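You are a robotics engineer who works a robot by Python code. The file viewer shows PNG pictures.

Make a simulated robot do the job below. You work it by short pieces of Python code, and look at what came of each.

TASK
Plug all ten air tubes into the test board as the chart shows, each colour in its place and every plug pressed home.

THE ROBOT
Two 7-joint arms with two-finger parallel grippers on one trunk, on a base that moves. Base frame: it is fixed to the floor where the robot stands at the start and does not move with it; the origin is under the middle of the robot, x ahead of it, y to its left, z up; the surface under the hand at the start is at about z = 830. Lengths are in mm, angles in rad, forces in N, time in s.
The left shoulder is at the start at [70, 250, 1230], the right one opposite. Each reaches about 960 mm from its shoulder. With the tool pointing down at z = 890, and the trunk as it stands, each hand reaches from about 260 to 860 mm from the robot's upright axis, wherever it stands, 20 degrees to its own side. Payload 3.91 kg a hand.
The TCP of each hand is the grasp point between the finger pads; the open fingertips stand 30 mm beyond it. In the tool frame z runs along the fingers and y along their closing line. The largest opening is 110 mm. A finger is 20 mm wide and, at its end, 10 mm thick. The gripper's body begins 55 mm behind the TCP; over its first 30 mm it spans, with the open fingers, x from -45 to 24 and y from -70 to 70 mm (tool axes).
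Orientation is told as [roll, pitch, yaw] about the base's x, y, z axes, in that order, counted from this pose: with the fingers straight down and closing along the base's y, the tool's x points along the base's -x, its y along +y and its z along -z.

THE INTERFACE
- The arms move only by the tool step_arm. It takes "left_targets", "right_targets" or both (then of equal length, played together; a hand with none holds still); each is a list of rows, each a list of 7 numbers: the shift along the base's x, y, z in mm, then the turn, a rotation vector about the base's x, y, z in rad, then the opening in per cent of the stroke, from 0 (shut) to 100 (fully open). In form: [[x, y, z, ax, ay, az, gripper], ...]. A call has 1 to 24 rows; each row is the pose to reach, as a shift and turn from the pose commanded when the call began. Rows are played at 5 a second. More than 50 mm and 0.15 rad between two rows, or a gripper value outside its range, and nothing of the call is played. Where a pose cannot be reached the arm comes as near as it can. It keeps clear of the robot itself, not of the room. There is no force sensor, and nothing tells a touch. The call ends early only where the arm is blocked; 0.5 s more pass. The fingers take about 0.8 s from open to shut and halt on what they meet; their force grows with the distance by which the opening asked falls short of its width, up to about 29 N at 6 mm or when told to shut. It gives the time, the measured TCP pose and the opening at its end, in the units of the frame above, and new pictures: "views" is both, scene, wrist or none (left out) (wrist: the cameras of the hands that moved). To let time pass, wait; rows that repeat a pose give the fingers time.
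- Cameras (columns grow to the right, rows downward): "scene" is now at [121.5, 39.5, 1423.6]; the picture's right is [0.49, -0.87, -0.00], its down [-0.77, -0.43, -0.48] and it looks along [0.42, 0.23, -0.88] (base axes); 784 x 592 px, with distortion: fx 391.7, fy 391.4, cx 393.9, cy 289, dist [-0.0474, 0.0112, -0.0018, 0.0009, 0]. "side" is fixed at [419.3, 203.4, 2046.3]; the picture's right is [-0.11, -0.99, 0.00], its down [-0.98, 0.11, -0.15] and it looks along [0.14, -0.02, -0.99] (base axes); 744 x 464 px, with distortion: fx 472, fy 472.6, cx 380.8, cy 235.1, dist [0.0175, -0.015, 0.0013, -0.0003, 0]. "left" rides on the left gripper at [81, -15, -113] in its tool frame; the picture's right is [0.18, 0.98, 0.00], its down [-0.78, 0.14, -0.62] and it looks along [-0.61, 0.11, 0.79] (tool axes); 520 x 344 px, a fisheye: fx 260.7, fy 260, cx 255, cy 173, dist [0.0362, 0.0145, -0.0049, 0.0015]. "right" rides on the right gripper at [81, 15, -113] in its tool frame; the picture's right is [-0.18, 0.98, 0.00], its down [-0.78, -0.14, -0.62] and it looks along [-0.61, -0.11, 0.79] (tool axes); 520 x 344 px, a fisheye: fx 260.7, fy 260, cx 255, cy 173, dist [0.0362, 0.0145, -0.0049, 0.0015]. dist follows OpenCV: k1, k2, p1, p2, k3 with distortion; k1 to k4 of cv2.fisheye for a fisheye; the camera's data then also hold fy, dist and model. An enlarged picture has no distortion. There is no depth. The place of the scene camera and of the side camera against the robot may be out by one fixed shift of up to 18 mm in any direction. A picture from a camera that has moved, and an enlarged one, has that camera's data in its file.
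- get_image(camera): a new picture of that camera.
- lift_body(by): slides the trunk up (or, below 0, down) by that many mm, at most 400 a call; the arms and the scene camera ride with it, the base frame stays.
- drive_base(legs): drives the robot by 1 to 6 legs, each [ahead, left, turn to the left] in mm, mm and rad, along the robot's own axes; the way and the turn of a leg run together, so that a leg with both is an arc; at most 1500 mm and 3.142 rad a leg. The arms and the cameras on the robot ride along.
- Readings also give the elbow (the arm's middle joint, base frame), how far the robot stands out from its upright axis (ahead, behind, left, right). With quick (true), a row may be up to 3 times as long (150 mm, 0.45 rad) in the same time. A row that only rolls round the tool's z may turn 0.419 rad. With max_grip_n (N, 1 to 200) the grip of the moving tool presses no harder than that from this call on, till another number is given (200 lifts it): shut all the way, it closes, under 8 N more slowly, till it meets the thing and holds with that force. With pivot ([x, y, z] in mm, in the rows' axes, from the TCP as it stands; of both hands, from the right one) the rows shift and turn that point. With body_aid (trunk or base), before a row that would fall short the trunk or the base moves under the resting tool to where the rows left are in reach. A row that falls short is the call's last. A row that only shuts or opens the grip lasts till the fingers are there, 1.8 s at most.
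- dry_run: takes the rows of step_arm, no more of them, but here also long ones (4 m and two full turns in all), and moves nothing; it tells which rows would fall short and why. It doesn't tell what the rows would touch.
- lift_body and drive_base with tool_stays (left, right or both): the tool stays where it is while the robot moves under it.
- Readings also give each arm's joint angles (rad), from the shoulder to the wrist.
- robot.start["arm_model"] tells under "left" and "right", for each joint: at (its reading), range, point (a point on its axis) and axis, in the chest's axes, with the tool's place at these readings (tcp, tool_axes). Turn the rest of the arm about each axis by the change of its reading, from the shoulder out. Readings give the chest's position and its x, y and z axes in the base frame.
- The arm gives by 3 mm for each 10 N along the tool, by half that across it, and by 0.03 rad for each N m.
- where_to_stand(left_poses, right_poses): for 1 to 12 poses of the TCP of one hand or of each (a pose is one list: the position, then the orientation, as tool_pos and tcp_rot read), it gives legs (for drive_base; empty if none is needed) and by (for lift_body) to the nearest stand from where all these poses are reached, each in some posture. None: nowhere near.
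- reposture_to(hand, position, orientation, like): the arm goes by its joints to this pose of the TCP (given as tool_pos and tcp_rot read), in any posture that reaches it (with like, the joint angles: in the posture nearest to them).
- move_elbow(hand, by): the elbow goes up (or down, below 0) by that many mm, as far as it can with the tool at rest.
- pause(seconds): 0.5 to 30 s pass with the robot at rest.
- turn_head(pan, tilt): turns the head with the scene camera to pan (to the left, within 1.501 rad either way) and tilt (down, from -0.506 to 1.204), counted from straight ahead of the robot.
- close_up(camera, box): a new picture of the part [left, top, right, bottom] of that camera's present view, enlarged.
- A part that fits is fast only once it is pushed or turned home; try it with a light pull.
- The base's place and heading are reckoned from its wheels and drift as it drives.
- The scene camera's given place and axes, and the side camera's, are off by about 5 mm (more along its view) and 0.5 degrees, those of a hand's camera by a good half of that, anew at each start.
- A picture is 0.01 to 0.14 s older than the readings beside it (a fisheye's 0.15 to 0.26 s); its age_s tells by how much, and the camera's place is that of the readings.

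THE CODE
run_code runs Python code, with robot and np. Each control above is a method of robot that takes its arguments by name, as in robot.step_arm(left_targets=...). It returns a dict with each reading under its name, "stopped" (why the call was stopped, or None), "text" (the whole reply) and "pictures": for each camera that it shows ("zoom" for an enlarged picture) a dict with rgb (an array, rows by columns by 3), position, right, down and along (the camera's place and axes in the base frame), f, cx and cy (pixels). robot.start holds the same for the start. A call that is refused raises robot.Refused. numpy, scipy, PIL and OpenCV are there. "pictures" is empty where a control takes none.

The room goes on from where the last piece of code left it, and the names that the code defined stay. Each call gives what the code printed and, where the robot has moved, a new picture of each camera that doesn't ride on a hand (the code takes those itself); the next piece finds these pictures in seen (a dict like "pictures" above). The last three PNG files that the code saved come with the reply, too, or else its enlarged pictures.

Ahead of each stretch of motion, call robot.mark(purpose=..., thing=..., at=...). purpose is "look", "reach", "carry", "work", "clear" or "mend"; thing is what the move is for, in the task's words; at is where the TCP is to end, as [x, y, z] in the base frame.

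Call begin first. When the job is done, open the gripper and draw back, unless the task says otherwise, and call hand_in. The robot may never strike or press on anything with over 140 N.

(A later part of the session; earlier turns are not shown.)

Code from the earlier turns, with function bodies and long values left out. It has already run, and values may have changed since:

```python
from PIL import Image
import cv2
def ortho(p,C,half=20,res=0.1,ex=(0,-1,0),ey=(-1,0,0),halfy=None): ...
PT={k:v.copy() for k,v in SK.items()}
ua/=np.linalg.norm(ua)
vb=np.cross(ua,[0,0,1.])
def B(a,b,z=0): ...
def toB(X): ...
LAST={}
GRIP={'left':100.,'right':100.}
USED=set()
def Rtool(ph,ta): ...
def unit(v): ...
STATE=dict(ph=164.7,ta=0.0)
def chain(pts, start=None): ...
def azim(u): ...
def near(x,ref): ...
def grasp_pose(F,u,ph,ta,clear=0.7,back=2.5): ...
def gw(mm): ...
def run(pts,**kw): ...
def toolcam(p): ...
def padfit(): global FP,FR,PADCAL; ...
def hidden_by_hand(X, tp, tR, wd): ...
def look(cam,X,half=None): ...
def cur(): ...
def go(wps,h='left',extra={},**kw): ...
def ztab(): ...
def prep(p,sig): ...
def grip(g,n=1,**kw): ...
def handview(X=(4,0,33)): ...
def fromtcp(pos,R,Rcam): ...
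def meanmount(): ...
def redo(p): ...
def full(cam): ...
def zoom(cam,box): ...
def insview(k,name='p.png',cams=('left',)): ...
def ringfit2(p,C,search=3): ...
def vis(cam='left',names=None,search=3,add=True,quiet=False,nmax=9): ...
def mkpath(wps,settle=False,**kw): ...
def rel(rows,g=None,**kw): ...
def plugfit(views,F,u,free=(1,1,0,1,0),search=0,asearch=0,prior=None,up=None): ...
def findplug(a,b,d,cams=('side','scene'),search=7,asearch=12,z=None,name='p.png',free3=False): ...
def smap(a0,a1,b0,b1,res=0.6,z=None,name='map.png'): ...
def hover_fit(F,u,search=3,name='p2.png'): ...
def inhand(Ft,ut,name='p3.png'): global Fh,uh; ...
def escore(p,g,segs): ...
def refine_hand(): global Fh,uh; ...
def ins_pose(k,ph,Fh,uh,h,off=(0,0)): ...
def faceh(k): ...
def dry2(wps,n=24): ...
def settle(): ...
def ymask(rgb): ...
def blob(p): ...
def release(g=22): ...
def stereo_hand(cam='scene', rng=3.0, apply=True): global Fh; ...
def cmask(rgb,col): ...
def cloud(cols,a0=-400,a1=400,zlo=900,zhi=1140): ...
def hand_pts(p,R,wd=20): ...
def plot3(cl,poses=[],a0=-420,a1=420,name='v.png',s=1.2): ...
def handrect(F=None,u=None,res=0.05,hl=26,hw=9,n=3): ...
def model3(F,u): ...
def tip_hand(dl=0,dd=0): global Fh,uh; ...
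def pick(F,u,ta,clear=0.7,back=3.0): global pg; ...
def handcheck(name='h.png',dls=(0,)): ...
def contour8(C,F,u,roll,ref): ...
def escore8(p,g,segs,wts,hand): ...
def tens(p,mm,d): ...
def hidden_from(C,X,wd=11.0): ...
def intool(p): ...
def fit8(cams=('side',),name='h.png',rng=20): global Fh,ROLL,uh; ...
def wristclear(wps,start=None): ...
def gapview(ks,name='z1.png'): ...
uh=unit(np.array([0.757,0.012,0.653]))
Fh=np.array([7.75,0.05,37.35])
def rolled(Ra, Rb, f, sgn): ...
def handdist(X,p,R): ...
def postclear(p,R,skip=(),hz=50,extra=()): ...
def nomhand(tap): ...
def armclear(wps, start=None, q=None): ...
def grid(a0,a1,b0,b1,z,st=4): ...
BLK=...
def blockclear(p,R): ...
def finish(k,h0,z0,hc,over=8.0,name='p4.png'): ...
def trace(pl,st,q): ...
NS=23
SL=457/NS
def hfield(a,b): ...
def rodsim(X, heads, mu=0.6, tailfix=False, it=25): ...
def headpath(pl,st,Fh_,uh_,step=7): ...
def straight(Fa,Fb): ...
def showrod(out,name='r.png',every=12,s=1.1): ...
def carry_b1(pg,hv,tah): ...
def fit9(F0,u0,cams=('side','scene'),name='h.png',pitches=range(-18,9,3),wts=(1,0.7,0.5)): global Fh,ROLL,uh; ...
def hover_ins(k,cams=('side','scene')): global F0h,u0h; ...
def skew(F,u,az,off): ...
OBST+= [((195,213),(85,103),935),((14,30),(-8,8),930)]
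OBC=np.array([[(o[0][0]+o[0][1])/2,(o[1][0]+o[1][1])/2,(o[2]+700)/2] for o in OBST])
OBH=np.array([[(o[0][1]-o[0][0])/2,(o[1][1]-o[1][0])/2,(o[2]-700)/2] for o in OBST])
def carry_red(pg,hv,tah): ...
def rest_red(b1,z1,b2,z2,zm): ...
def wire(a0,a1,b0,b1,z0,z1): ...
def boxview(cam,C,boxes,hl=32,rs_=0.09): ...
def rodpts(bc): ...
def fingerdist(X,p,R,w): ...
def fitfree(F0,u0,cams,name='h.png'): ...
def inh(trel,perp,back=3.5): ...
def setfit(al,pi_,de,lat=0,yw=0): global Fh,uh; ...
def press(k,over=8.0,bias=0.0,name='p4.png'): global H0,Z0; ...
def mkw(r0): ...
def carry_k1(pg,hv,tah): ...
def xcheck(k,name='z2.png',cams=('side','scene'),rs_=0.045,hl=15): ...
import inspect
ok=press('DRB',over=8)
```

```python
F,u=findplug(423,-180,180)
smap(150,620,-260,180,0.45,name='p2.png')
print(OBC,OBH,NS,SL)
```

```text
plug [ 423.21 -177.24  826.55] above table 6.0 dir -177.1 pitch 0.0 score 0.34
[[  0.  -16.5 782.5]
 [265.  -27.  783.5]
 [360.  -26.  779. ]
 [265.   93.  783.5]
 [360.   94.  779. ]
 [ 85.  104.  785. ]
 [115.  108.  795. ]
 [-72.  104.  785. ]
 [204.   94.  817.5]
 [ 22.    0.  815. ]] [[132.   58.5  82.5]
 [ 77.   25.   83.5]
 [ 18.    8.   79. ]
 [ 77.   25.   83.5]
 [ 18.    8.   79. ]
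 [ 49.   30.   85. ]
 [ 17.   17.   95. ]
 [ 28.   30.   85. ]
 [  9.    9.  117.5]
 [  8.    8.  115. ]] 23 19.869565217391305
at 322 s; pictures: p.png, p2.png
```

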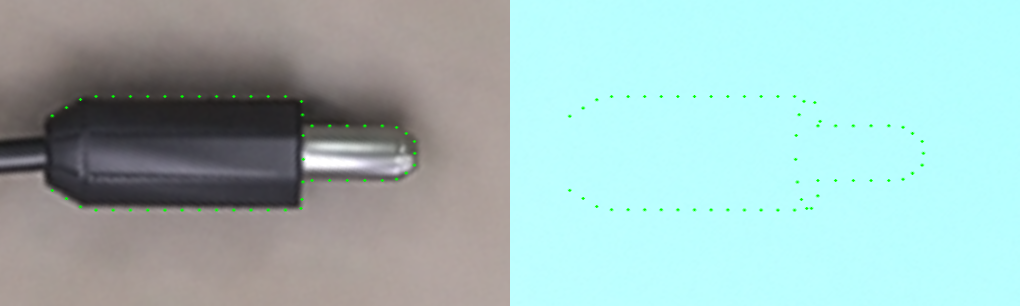

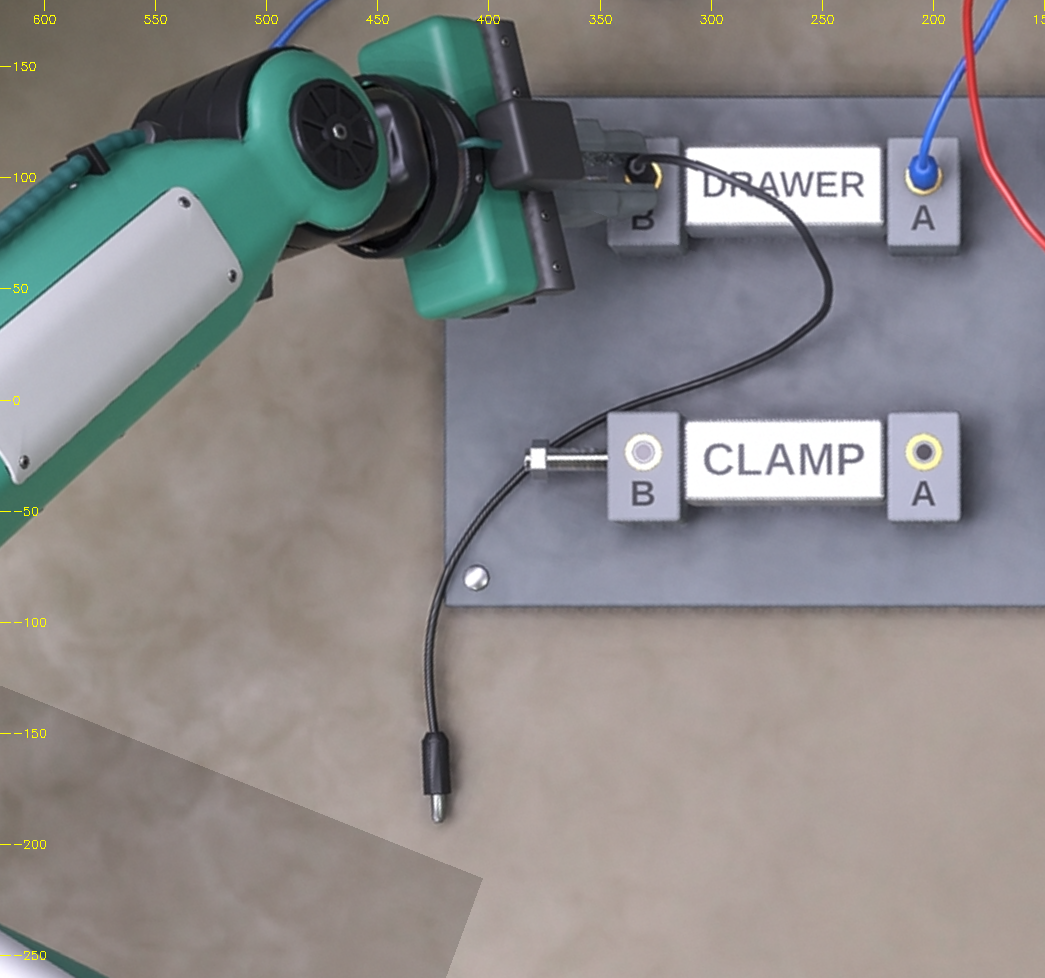

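```python
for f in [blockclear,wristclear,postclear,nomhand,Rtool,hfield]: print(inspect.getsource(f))
print(OBST,BLK)
F,u=findplug(423,-177,183,cams=('side',))
tp,tR=cur(); ph=near(azim(u),103); pg=grasp_pose(F,u,ph,52,-0.3,3.0); Rg=Rtool(ph,52)
r0=(tp-38*tR[:,2]+[0,0,6],STATE['ph'],STATE['ta'],gw(22))
plan=[r0,(B(410,40,950),125,-8,gw(26)),(B(432,-80,935),165,32,gw(30)),(pg+[0,0,62],ph,50,gw(30)),(pg+[0,0,22],ph,52,gw(30))]
q=trace(plan,(tp,STATE['ph'],STATE['ta'],gw(22)),LAST['left_joint angles']); print(dry2(chain(plan)))
print(blockclear(pg,Rg))
```

```text
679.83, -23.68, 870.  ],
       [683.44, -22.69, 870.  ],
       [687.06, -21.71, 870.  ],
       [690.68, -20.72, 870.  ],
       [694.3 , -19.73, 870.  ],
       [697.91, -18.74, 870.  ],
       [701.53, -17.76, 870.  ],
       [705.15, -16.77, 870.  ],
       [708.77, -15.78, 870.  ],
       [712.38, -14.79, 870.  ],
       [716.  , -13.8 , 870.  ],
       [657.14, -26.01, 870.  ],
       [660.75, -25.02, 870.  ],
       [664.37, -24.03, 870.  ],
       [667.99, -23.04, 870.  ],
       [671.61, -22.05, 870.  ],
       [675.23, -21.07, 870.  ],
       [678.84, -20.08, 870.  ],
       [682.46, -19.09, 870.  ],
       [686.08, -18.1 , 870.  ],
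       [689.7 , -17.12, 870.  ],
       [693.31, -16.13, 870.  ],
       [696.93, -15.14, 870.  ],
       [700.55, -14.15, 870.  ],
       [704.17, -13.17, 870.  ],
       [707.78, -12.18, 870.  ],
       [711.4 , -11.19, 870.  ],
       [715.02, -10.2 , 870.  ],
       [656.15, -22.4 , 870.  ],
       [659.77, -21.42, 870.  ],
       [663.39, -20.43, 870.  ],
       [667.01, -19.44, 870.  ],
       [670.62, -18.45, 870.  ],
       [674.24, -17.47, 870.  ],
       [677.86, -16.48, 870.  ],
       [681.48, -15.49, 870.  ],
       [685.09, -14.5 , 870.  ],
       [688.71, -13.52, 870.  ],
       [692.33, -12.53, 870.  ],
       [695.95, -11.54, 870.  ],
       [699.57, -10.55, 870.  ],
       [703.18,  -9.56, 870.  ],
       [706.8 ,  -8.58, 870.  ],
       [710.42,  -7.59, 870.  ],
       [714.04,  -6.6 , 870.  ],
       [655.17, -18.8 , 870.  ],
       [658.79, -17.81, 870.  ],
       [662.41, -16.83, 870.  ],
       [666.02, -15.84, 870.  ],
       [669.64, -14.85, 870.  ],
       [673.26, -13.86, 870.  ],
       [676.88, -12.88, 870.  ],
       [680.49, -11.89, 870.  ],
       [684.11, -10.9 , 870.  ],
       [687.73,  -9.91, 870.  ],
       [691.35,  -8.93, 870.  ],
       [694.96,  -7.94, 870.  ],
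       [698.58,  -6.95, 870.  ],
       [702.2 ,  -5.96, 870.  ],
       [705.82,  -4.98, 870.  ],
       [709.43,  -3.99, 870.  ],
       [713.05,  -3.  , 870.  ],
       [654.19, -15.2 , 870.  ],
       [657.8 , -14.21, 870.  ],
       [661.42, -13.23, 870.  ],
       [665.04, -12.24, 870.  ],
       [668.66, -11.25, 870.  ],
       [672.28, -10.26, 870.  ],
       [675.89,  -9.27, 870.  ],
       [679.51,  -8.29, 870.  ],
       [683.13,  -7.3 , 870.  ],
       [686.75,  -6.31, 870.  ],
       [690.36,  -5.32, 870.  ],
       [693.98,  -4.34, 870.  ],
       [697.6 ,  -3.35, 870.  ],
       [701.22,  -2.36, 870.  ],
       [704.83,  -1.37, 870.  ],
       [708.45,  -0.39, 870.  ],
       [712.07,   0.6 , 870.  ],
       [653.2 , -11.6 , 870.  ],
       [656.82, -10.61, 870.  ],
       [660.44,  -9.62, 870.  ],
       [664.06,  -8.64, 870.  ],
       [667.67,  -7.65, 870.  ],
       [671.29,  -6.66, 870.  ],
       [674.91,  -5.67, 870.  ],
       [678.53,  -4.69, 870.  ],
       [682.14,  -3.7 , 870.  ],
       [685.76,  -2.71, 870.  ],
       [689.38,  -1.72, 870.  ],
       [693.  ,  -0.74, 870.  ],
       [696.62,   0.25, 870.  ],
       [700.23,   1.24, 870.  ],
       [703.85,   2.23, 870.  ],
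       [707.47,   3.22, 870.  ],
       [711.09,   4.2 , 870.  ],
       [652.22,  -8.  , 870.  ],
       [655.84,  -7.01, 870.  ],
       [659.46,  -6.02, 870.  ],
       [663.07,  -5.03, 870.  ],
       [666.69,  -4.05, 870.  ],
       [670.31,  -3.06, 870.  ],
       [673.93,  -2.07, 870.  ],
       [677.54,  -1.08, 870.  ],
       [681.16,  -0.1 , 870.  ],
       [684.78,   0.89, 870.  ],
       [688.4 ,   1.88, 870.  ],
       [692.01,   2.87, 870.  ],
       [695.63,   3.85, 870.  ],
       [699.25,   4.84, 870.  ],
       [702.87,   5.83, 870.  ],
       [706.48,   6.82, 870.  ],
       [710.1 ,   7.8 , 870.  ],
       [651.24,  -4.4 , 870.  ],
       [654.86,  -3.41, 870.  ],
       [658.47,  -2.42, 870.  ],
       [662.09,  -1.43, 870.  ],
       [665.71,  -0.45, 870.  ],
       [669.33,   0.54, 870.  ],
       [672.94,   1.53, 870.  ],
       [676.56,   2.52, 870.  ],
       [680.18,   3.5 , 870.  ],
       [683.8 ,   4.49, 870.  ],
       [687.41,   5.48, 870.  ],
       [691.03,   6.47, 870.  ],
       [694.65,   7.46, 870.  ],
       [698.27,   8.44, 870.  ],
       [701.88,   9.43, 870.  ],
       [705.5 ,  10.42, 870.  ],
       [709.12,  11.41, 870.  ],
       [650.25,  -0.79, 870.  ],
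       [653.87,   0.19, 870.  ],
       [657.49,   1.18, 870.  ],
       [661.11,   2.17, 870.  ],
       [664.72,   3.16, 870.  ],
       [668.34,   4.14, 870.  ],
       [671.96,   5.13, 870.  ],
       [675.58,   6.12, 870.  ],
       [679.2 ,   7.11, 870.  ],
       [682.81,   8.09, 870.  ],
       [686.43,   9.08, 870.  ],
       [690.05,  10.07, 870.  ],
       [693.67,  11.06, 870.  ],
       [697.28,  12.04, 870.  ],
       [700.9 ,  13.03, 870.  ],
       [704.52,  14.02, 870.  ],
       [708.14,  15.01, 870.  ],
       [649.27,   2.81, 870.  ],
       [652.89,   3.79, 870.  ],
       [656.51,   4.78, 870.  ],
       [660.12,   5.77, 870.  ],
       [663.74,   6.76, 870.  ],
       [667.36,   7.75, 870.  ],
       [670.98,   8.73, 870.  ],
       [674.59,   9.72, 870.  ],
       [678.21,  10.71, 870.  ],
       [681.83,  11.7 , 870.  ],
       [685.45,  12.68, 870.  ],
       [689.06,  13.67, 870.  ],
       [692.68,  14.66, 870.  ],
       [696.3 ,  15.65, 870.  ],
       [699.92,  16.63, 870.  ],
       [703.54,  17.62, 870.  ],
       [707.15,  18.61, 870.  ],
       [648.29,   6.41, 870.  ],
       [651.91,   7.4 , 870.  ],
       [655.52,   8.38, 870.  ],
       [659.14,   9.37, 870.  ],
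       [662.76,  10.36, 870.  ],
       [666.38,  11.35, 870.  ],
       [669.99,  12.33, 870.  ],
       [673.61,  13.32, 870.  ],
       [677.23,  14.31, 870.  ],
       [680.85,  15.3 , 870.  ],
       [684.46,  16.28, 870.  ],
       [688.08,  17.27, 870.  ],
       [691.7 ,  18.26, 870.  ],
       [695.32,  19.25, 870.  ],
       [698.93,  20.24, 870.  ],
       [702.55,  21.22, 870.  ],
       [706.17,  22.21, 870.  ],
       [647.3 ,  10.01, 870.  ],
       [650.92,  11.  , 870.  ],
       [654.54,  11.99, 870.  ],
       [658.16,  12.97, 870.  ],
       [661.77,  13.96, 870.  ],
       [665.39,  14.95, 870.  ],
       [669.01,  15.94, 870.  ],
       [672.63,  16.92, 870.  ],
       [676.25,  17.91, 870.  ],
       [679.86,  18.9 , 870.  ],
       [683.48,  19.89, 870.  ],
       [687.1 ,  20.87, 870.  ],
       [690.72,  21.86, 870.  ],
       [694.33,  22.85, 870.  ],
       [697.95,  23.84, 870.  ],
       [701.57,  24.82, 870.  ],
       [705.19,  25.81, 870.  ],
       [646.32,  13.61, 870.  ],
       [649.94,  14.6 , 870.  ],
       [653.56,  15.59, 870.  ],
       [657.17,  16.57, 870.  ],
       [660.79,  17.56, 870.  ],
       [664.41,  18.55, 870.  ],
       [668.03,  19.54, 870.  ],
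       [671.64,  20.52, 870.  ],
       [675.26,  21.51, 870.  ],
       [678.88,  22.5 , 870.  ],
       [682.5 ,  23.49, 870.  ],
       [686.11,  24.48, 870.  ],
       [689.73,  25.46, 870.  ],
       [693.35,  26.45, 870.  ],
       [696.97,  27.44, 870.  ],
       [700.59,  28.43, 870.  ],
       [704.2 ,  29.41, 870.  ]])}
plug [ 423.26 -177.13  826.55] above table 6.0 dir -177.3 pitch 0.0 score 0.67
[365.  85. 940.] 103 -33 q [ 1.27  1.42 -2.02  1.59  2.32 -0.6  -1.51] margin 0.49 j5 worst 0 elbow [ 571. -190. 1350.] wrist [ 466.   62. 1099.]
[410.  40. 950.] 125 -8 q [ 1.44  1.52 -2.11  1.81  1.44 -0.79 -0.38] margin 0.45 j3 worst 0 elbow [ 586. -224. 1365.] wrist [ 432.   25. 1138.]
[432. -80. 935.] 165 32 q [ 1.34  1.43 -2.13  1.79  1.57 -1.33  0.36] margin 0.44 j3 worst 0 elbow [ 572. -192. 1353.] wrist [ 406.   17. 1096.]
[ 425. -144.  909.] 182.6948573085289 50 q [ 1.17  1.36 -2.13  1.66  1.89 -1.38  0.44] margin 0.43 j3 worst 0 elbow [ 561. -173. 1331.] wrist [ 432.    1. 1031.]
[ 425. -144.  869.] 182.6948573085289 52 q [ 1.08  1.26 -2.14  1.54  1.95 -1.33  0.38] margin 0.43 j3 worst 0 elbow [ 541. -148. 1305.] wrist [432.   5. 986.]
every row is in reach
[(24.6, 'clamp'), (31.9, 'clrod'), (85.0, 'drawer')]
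at 322 s; pictures: scene, side, p.png
```

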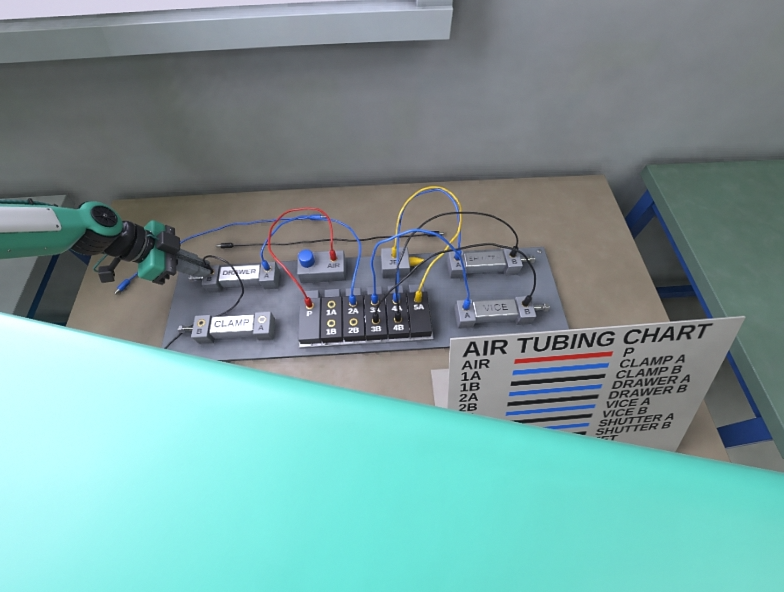

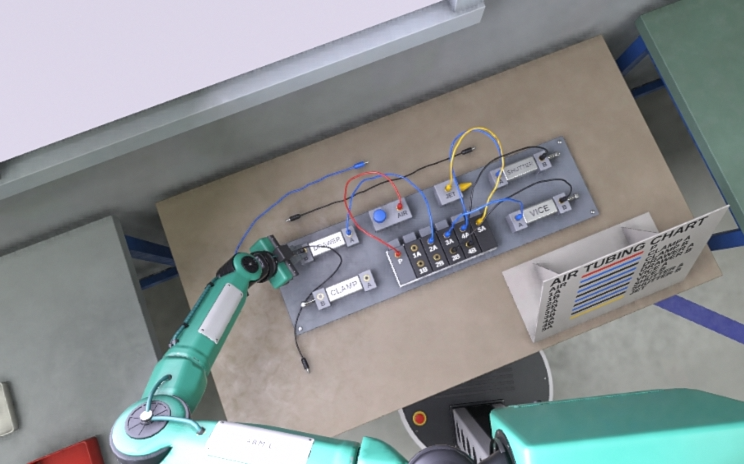

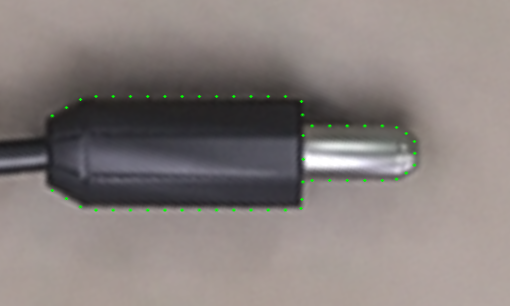

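```python
plan[0]=release(22)
robot.mark(purpose='reach',thing='free plug of the black tube from DRAWER B',at=list(map(float,pg)))
ok=run(plan,settle=True)
if ok: F2,u2,s=hover_fit(F,u,search=4)
```

```text
t 323.0 left [557.0, 390.3, 904.7] [0.001, -0.57, -1.079] w 21.5 q [1.25, 1.344, -2.08, 1.564, 2.386, -0.506, -1.555] elbow [262.3, 531.5, 1337.8] chest [93.9, -104.1, 1380.7]
err [ 0.3   2.04 -0.3 ] [-1.89 -0.16  1.81]
t 327.1 left [312.5, 410.4, 868.3] [-0.003, 0.908, 0.313] w 29.6 q [1.101, 1.258, -2.169, 1.543, 1.955, -1.319, 0.377] elbow [281.3, 523.0, 1304.0] chest [94.1, -103.5, 1380.4]
left rings [] rms 0.00 visual-reading [0.08 0.13 0.38] [0.26 0.33 1.63]
hand cam plug [ 423.87 -178.09  826.55] dir -177.8 score 0.57 moved [-1.09  0.33  0.  ]
at 327 s; pictures: scene, side, p2.png
```

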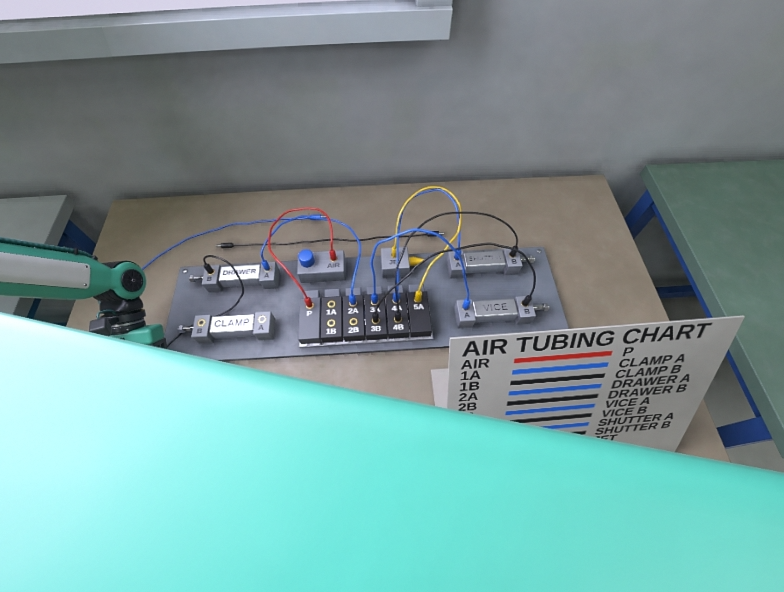

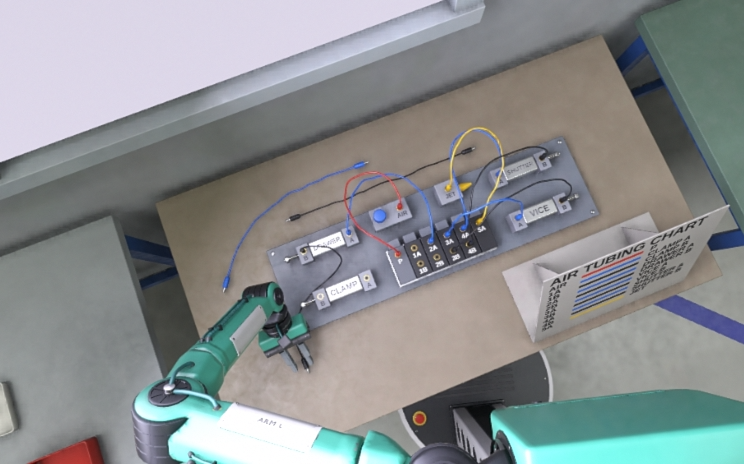

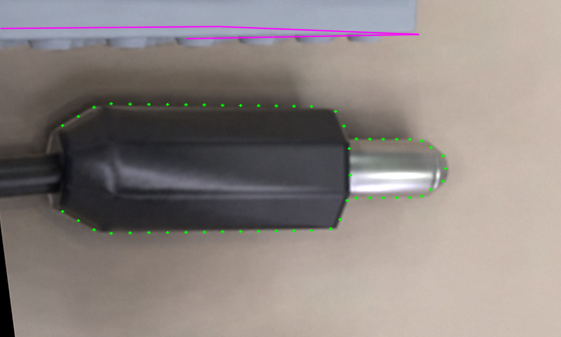

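```python
OBC[2]=[361,-28.3,848.5]; OBH[2]=[19.5,6,6]; OBC[4]=[361,91.7,848.5]; OBH[4]=[19.5,6,6]
def from_pts(hf,hb,mid,tb,tf):
    P=np.array([hb]+mid+[tb],float); s=np.concatenate([[0],np.cumsum(np.linalg.norm(np.diff(P,axis=0),axis=1))]); print('length',s[-1])
    ss=np.linspace(0,s[-1],NS+1); X=np.stack([np.interp(ss,s,P[:,i]) for i in range(3)],1)
    return np.vstack([hf,X,tf]).astype(float)
X0=from_pts((423.5,-177.5,826.5),(424.8,-149.5,826.5),[(427,-120,828),(424,-90,831),(412,-62,832),(392,-38,832),(370,-20,832),(343,-5,832),(310,6,833),(275,18,842),(250,35,865),(245,55,900),(262,75,932),(295,88,942),(320,93,922)],(326,94,894.5),(326,94,866.5))
X0=rodsim(X0,[(X0[0],X0[1])]*8,tailfix=True)[-1]; print(np.round(X0))
Fn,un=nomhand(52); pgk=grasp_pose(F2,u2,182.2,52,-0.3,3.0); st=(pgk,182.2,52,0)
hv,tah=ins_pose('2B',172,Fn,un,17); print(toB(hv),tah)
cand=[(B(470,-140,862),168,48,0),(B(505,-115,900),158,35,0),(B(480,-120,975),160,10,0),(B(330,-150,1010),168,-15,0),(B(130,-125,990),172,-33,0),(hv+[0,0,45]-8*vb,172,tah,0),(hv,172,tah,0)]
out=rodsim(X0,headpath(cand,st,Fn,un),tailfix=True); showrod(out,every=8)
```

```text
length 471.2443478659378
[[ 424. -178.  826.]
 [ 425. -150.  826.]
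 [ 424. -130.  827.]
 [ 421. -110.  828.]
 [ 416.  -91.  830.]
 [ 408.  -73.  832.]
 [ 398.  -55.  832.]
 [ 387.  -39.  832.]
 [ 373.  -24.  832.]
 [ 358.  -11.  832.]
 [ 342.   -0.  832.]
 [ 324.    8.  834.]
 [ 306.   14.  838.]
 [ 288.   19.  845.]
 [ 272.   24.  856.]
 [ 259.   30.  870.]
 [ 251.   37.  886.]
 [ 248.   44.  904.]
 [ 252.   54.  921.]
 [ 263.   64.  934.]
 [ 278.   74.  941.]
 [ 296.   83.  940.]
 [ 312.   89.  930.]
 [ 322.   93.  914.]
 [ 326.   94.  894.]
 [ 326.   94.  866.]]
[ 24.9  -62.86 914.32] -37.99999999999999
tail face [326.  94. 866.] dir 0 back z 894
at 327 s; pictures: r.png
```

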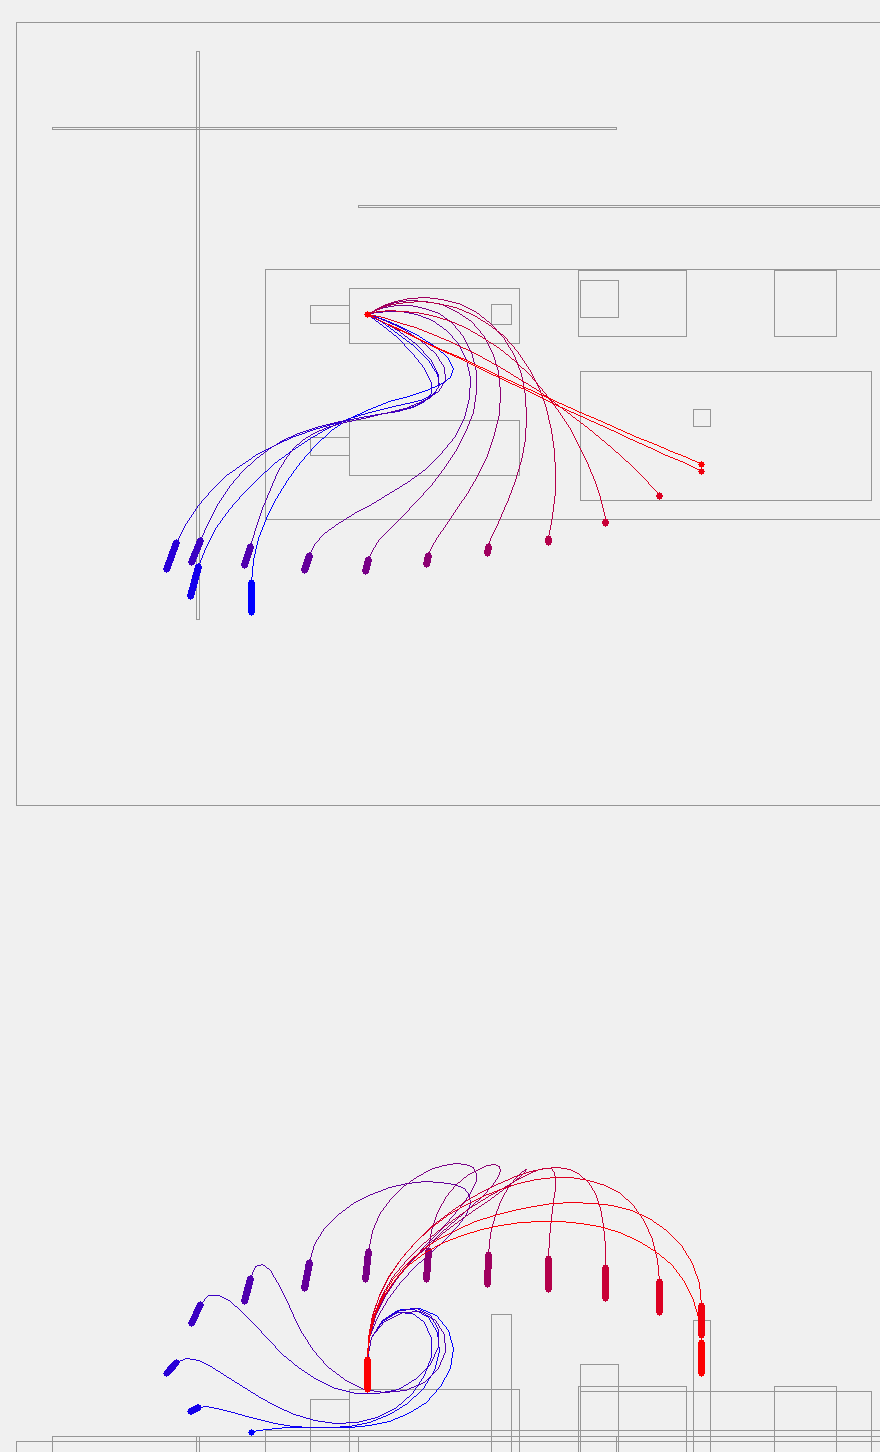

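```python
def cand2(hv,tah,ph=172): return [(B(470,-140,862),168,48,0),(B(505,-112,900),158,35,0),(B(480,-105,955),158,8,0),(B(340,-100,965),164,-15,0),(B(140,-105,958),ph,-32,0),(hv+[0,0,32]-10*vb+10*ua,ph,tah,0),(hv,ph,tah,0)]
cand=cand2(hv,tah)
q=trace(cand,st,LAST['left_joint angles'])
out=rodsim(X0,headpath(cand,st,Fn,un),tailfix=True); showrod(out,every=6)
print([np.round(np.interp(-28,X[:14,1],X[:,0][:14])) for X in out[::3]][:14]); print([np.round(np.interp(-28,X[:14,1],X[:,2][:14])) for X in out[::3]][:14])
print(postclear(hv,Rtool(172,tah)))
```

```text
[ 470. -140.  862.] 168 48 q [ 1.07  1.28 -2.14  1.55  1.72 -1.32  0.25] margin 0.40 j3 worst 0 elbow [ 546. -154. 1310.] wrist [441.  -2. 989.]
[ 505. -112.  900.] 158 35 q [ 1.17  1.46 -2.1   1.69  1.49 -1.27  0.15] margin 0.44 j3 worst 0 elbow [ 578. -206. 1349.] wrist [ 464.  -11. 1056.]
[ 480. -105.  955.] 158 8 q [ 1.24  1.77 -2.03  2.    1.29 -0.98  0.19] margin 0.48 j3 worst 0 elbow [ 608. -316. 1394.] wrist [ 470.  -80. 1143.]
[ 340. -100.  965.] 164 -15 q [ 1.27  1.7  -2.17  2.31  0.61 -0.77  1.02] margin 0.20 j4 worst 0 elbow [ 604. -290. 1381.] wrist [ 354. -147. 1149.]
[ 140. -105.  958.] 172 -32 q [ 1.01  1.02 -2.07  2.42  0.04 -1.4   1.93] margin 0.08 j4 worst 0 elbow [ 481.  -95. 1254.] wrist [ 154. -205. 1119.]
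[ 35. -73. 946.] 172 -38 q [ 0.99  0.7  -1.97  2.25  0.09 -1.56  1.97] margin 0.12 j4 worst 0 elbow [ 376.  -44. 1201.] wrist [  51. -189. 1096.]
[ 25. -63. 914.] 172 -38 q [ 0.96  0.66 -1.98  2.15  0.07 -1.5   1.98] margin 0.31 j4 worst 0 elbow [ 364.  -45. 1188.] wrist [  41. -179. 1064.]
tail face [326.  94. 866.] dir 0 back z 894
[np.float64(376.0), np.float64(374.0), np.float64(380.0), np.float64(399.0), np.float64(401.0), np.float64(415.0), np.float64(424.0), np.float64(428.0), np.float64(429.0), np.float64(421.0), np.float64(416.0), np.float64(408.0), np.float64(360.0), np.float64(229.0)]
[np.float64(832.0), np.float64(832.0), np.float64(832.0), np.float64(834.0), np.float64(838.0), np.float64(848.0), np.float64(865.0), np.float64(885.0), np.float64(907.0), np.float64(921.0), np.float64(933.0), np.float64(940.0), np.float64(937.0), np.float64(990.0)]
[(16, '3B', 2), (31, '2A', 2), (39, '3A', 2)]
at 327 s; pictures: r.png
```

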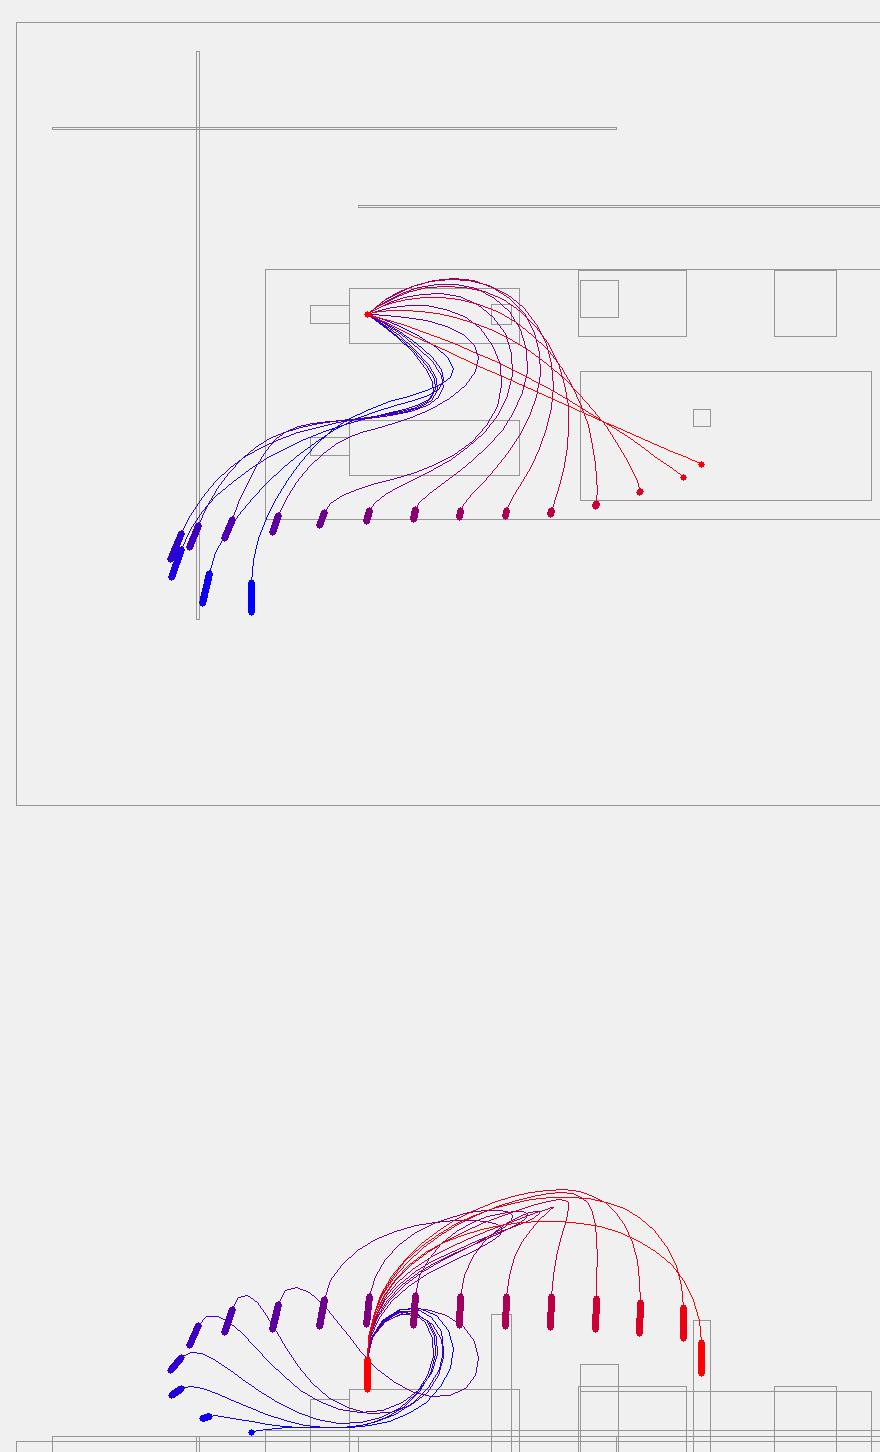

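```python
def cand2(hv,tah,ph=172): return [(B(470,-140,862),168,48,0),(B(505,-112,900),158,35,0),(B(478,-112,960),158,8,0),(B(345,-128,962),164,-12,0),(B(150,-100,932),ph,-28,0),(hv+[0,0,16]-8*vb+16*ua,ph,tah,0),(hv,ph,tah,0)]
q=trace(cand2(hv,tah),st,LAST['left_joint angles'])
ok=pick(F2,u2,52,clear=-0.3,back=3.0); print(ok,Fh,uh)
if ok:
    hv,tah=ins_pose('2B',172,Fh,uh,17); plan=cand2(hv,tah); print(dry2(chain(plan)))
    robot.mark(purpose='carry',thing='black plug to valve port 2B',at=list(map(float,hv)))
    ok=run(plan[:3],vmax=28)
    smap(0,620,-260,220,0.6,name='p.png')
```

```text
[ 470. -140.  862.] 168 48 q [ 1.07  1.28 -2.14  1.55  1.72 -1.32  0.25] margin 0.40 j3 worst 0 elbow [ 546. -154. 1310.] wrist [441.  -2. 989.]
[ 505. -112.  900.] 158 35 q [ 1.17  1.46 -2.1   1.69  1.49 -1.27  0.15] margin 0.44 j3 worst 0 elbow [ 578. -206. 1349.] wrist [ 464.  -11. 1056.]
[ 478. -112.  960.] 158 8 q [ 1.25  1.79 -2.03  2.03  1.28 -0.99  0.2 ] margin 0.48 j3 worst 0 elbow [ 609. -324. 1396.] wrist [ 468.  -87. 1148.]
[ 345. -128.  962.] 164 -12 q [ 1.25  1.72 -2.19  2.34  0.62 -0.78  1.  ] margin 0.17 j4 worst 0 elbow [ 606. -301. 1385.] wrist [ 356. -166. 1148.]
[ 150. -100.  932.] 172 -28 q [ 1.    1.04 -2.07  2.35  0.1  -1.3   1.9 ] margin 0.12 j4 worst 0 elbow [ 486.  -99. 1256.] wrist [ 162. -188. 1100.]
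[ 41. -71. 930.] 172 -38 q [ 0.97  0.71 -1.98  2.22  0.06 -1.53  1.97] margin 0.18 j4 worst 0 elbow [ 381.  -49. 1197.] wrist [  57. -187. 1080.]
[ 25. -63. 914.] 172 -38 q [ 0.96  0.66 -1.97  2.15  0.07 -1.5   1.98] margin 0.33 j4 worst 0 elbow [ 364.  -46. 1188.] wrist [  41. -179. 1064.]
err [ 0.21 -1.43 -0.7 ] [-2.19  0.81  0.76]
t 328.3 left [311.4, 407.0, 845.9] [-0.003, 0.909, 0.304] w 29.6 q [1.052, 1.21, -2.166, 1.492, 1.969, -1.286, 0.354] elbow [290.8, 517.2, 1293.6] chest [94.5, -103.5, 1380.4]
t 329.3 left [311.4, 406.8, 845.4] [-0.005, 0.909, 0.304] w 11.3 q [1.051, 1.21, -2.166, 1.491, 1.969, -1.286, 0.353] elbow [293.0, 515.2, 1290.6] chest [94.5, -103.7, 1380.4]
in hand [ 5.38  0.   37.08] shift 0.06 score 0.45 corner behind face 2.7
True [ 5.38  0.   37.08] [0.61 0.   0.79]
every row is in reach
err [0.99 1.21 1.2 ] [ 3.98 -0.1  -2.1 ]
t 331.6 left [330.4, 469.4, 961.2] [0.004, 0.14, -0.119] w 11.3 q [1.323, 1.81, -2.089, 2.035, 1.26, -1.011, 0.197] elbow [82.0, 540.3, 1391.3] chest [91.7, -103.3, 1382.0]
at 332 s; pictures: scene, side, p3.png, p.png
```

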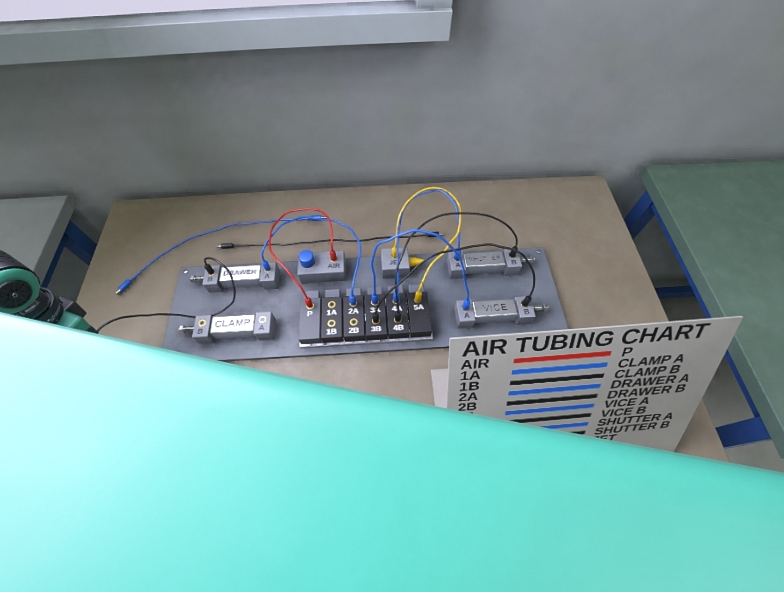

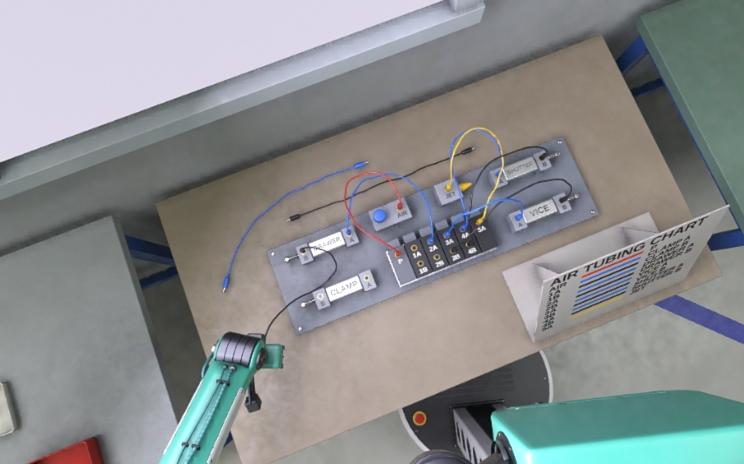

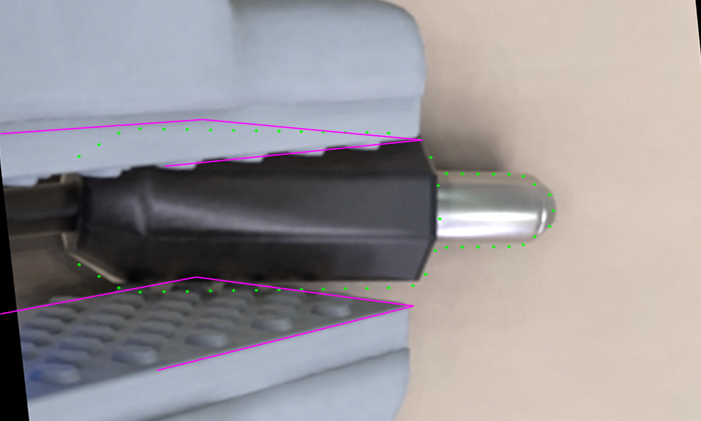

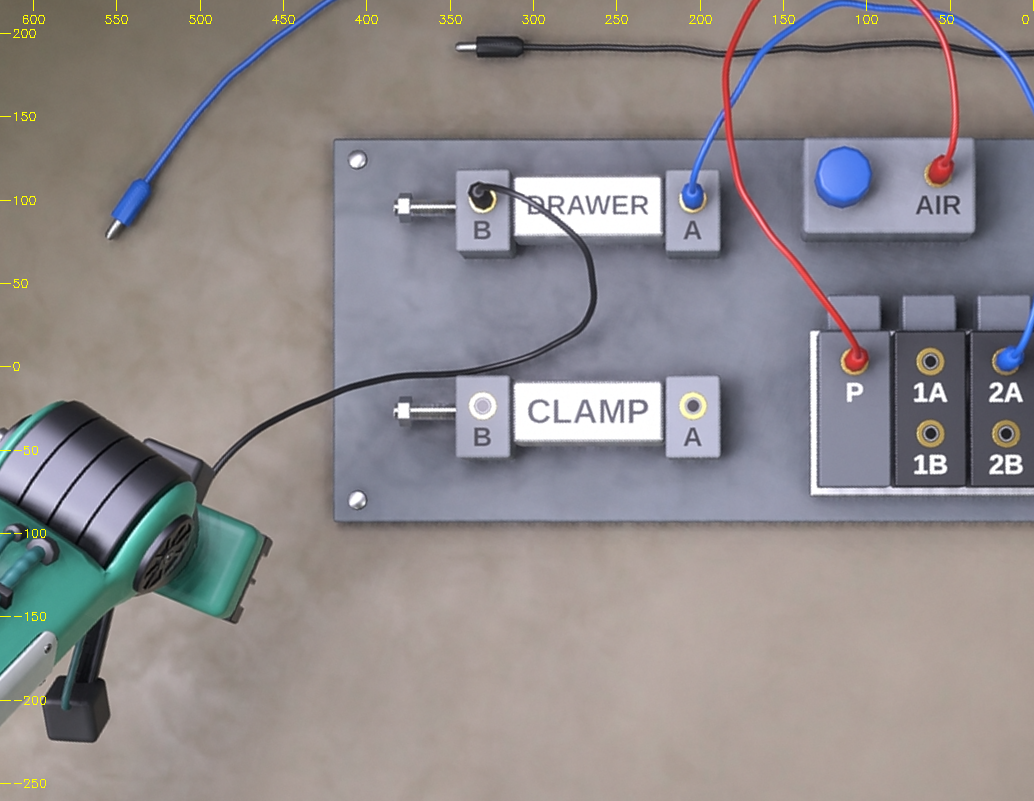

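```python
print(dry2(chain(plan[3:])))
ok=run(plan[3:],vmax=30)
if ok:
    settle(); hover_ins('2B'); xcheck('2B')
smap(-100,520,-260,260,0.6,name='p.png')
```

```text
every row is in reach
err [ 0.06  0.55 -1.68] [-5.45 -0.92  3.81]
t 336.1 left [498.7, 44.9, 912.4] [-0.007, -0.662, 0.135] w 11.3 q [0.958, 0.665, -1.97, 2.154, 0.065, -1.508, 1.983] elbow [424.0, 378.1, 1183.6] chest [93.8, -104.5, 1378.1]
left rings ['2B', '1B', '1A', 'CLA'] rms 0.34 visual-reading [-0.37 -0.21  0.77] [-0.22 -0.81  1.04]
-12 along 2.4 roll 18 hand 0.561 depth 1.5 [0.47 0.3 ] total 1.037
-9 along 2.9 roll 24 hand 0.552 depth 1.0 [0.47 0.31] total 1.038
-6 along 0.1 roll 17 hand 0.585 depth 1.0 [0.51 0.3 ] total 1.094
-3 along 0.0 roll 18 hand 0.629 depth 2.0 [0.53 0.31] total 1.153
0 along 0.3 roll 18 hand 0.619 depth 2.0 [0.54 0.3 ] total 1.144
3 along 0.6 roll 17 hand 0.578 depth 2.0 [0.51 0.3 ] total 1.084
6 along 0.2 roll 17 hand 0.579 depth 1.5 [0.45 0.3 ] total 1.043
[(np.float64(1.153), -3.2, 2.0), (np.float64(1.147), -3.5, 1.9), (np.float64(1.144), -1.2, 2.1)]
along 0.06 pitch -3.2 roll 18 lat -0.53 yaw 0.5 depth 2.01 corner behind face 3.0
tip-socket (a,b,z) [0.27 0.03 3.12] face h 15.40 tilt [-54.7   -3.94]
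at 337 s; pictures: scene, side, h.png, z2.png, p.png
```

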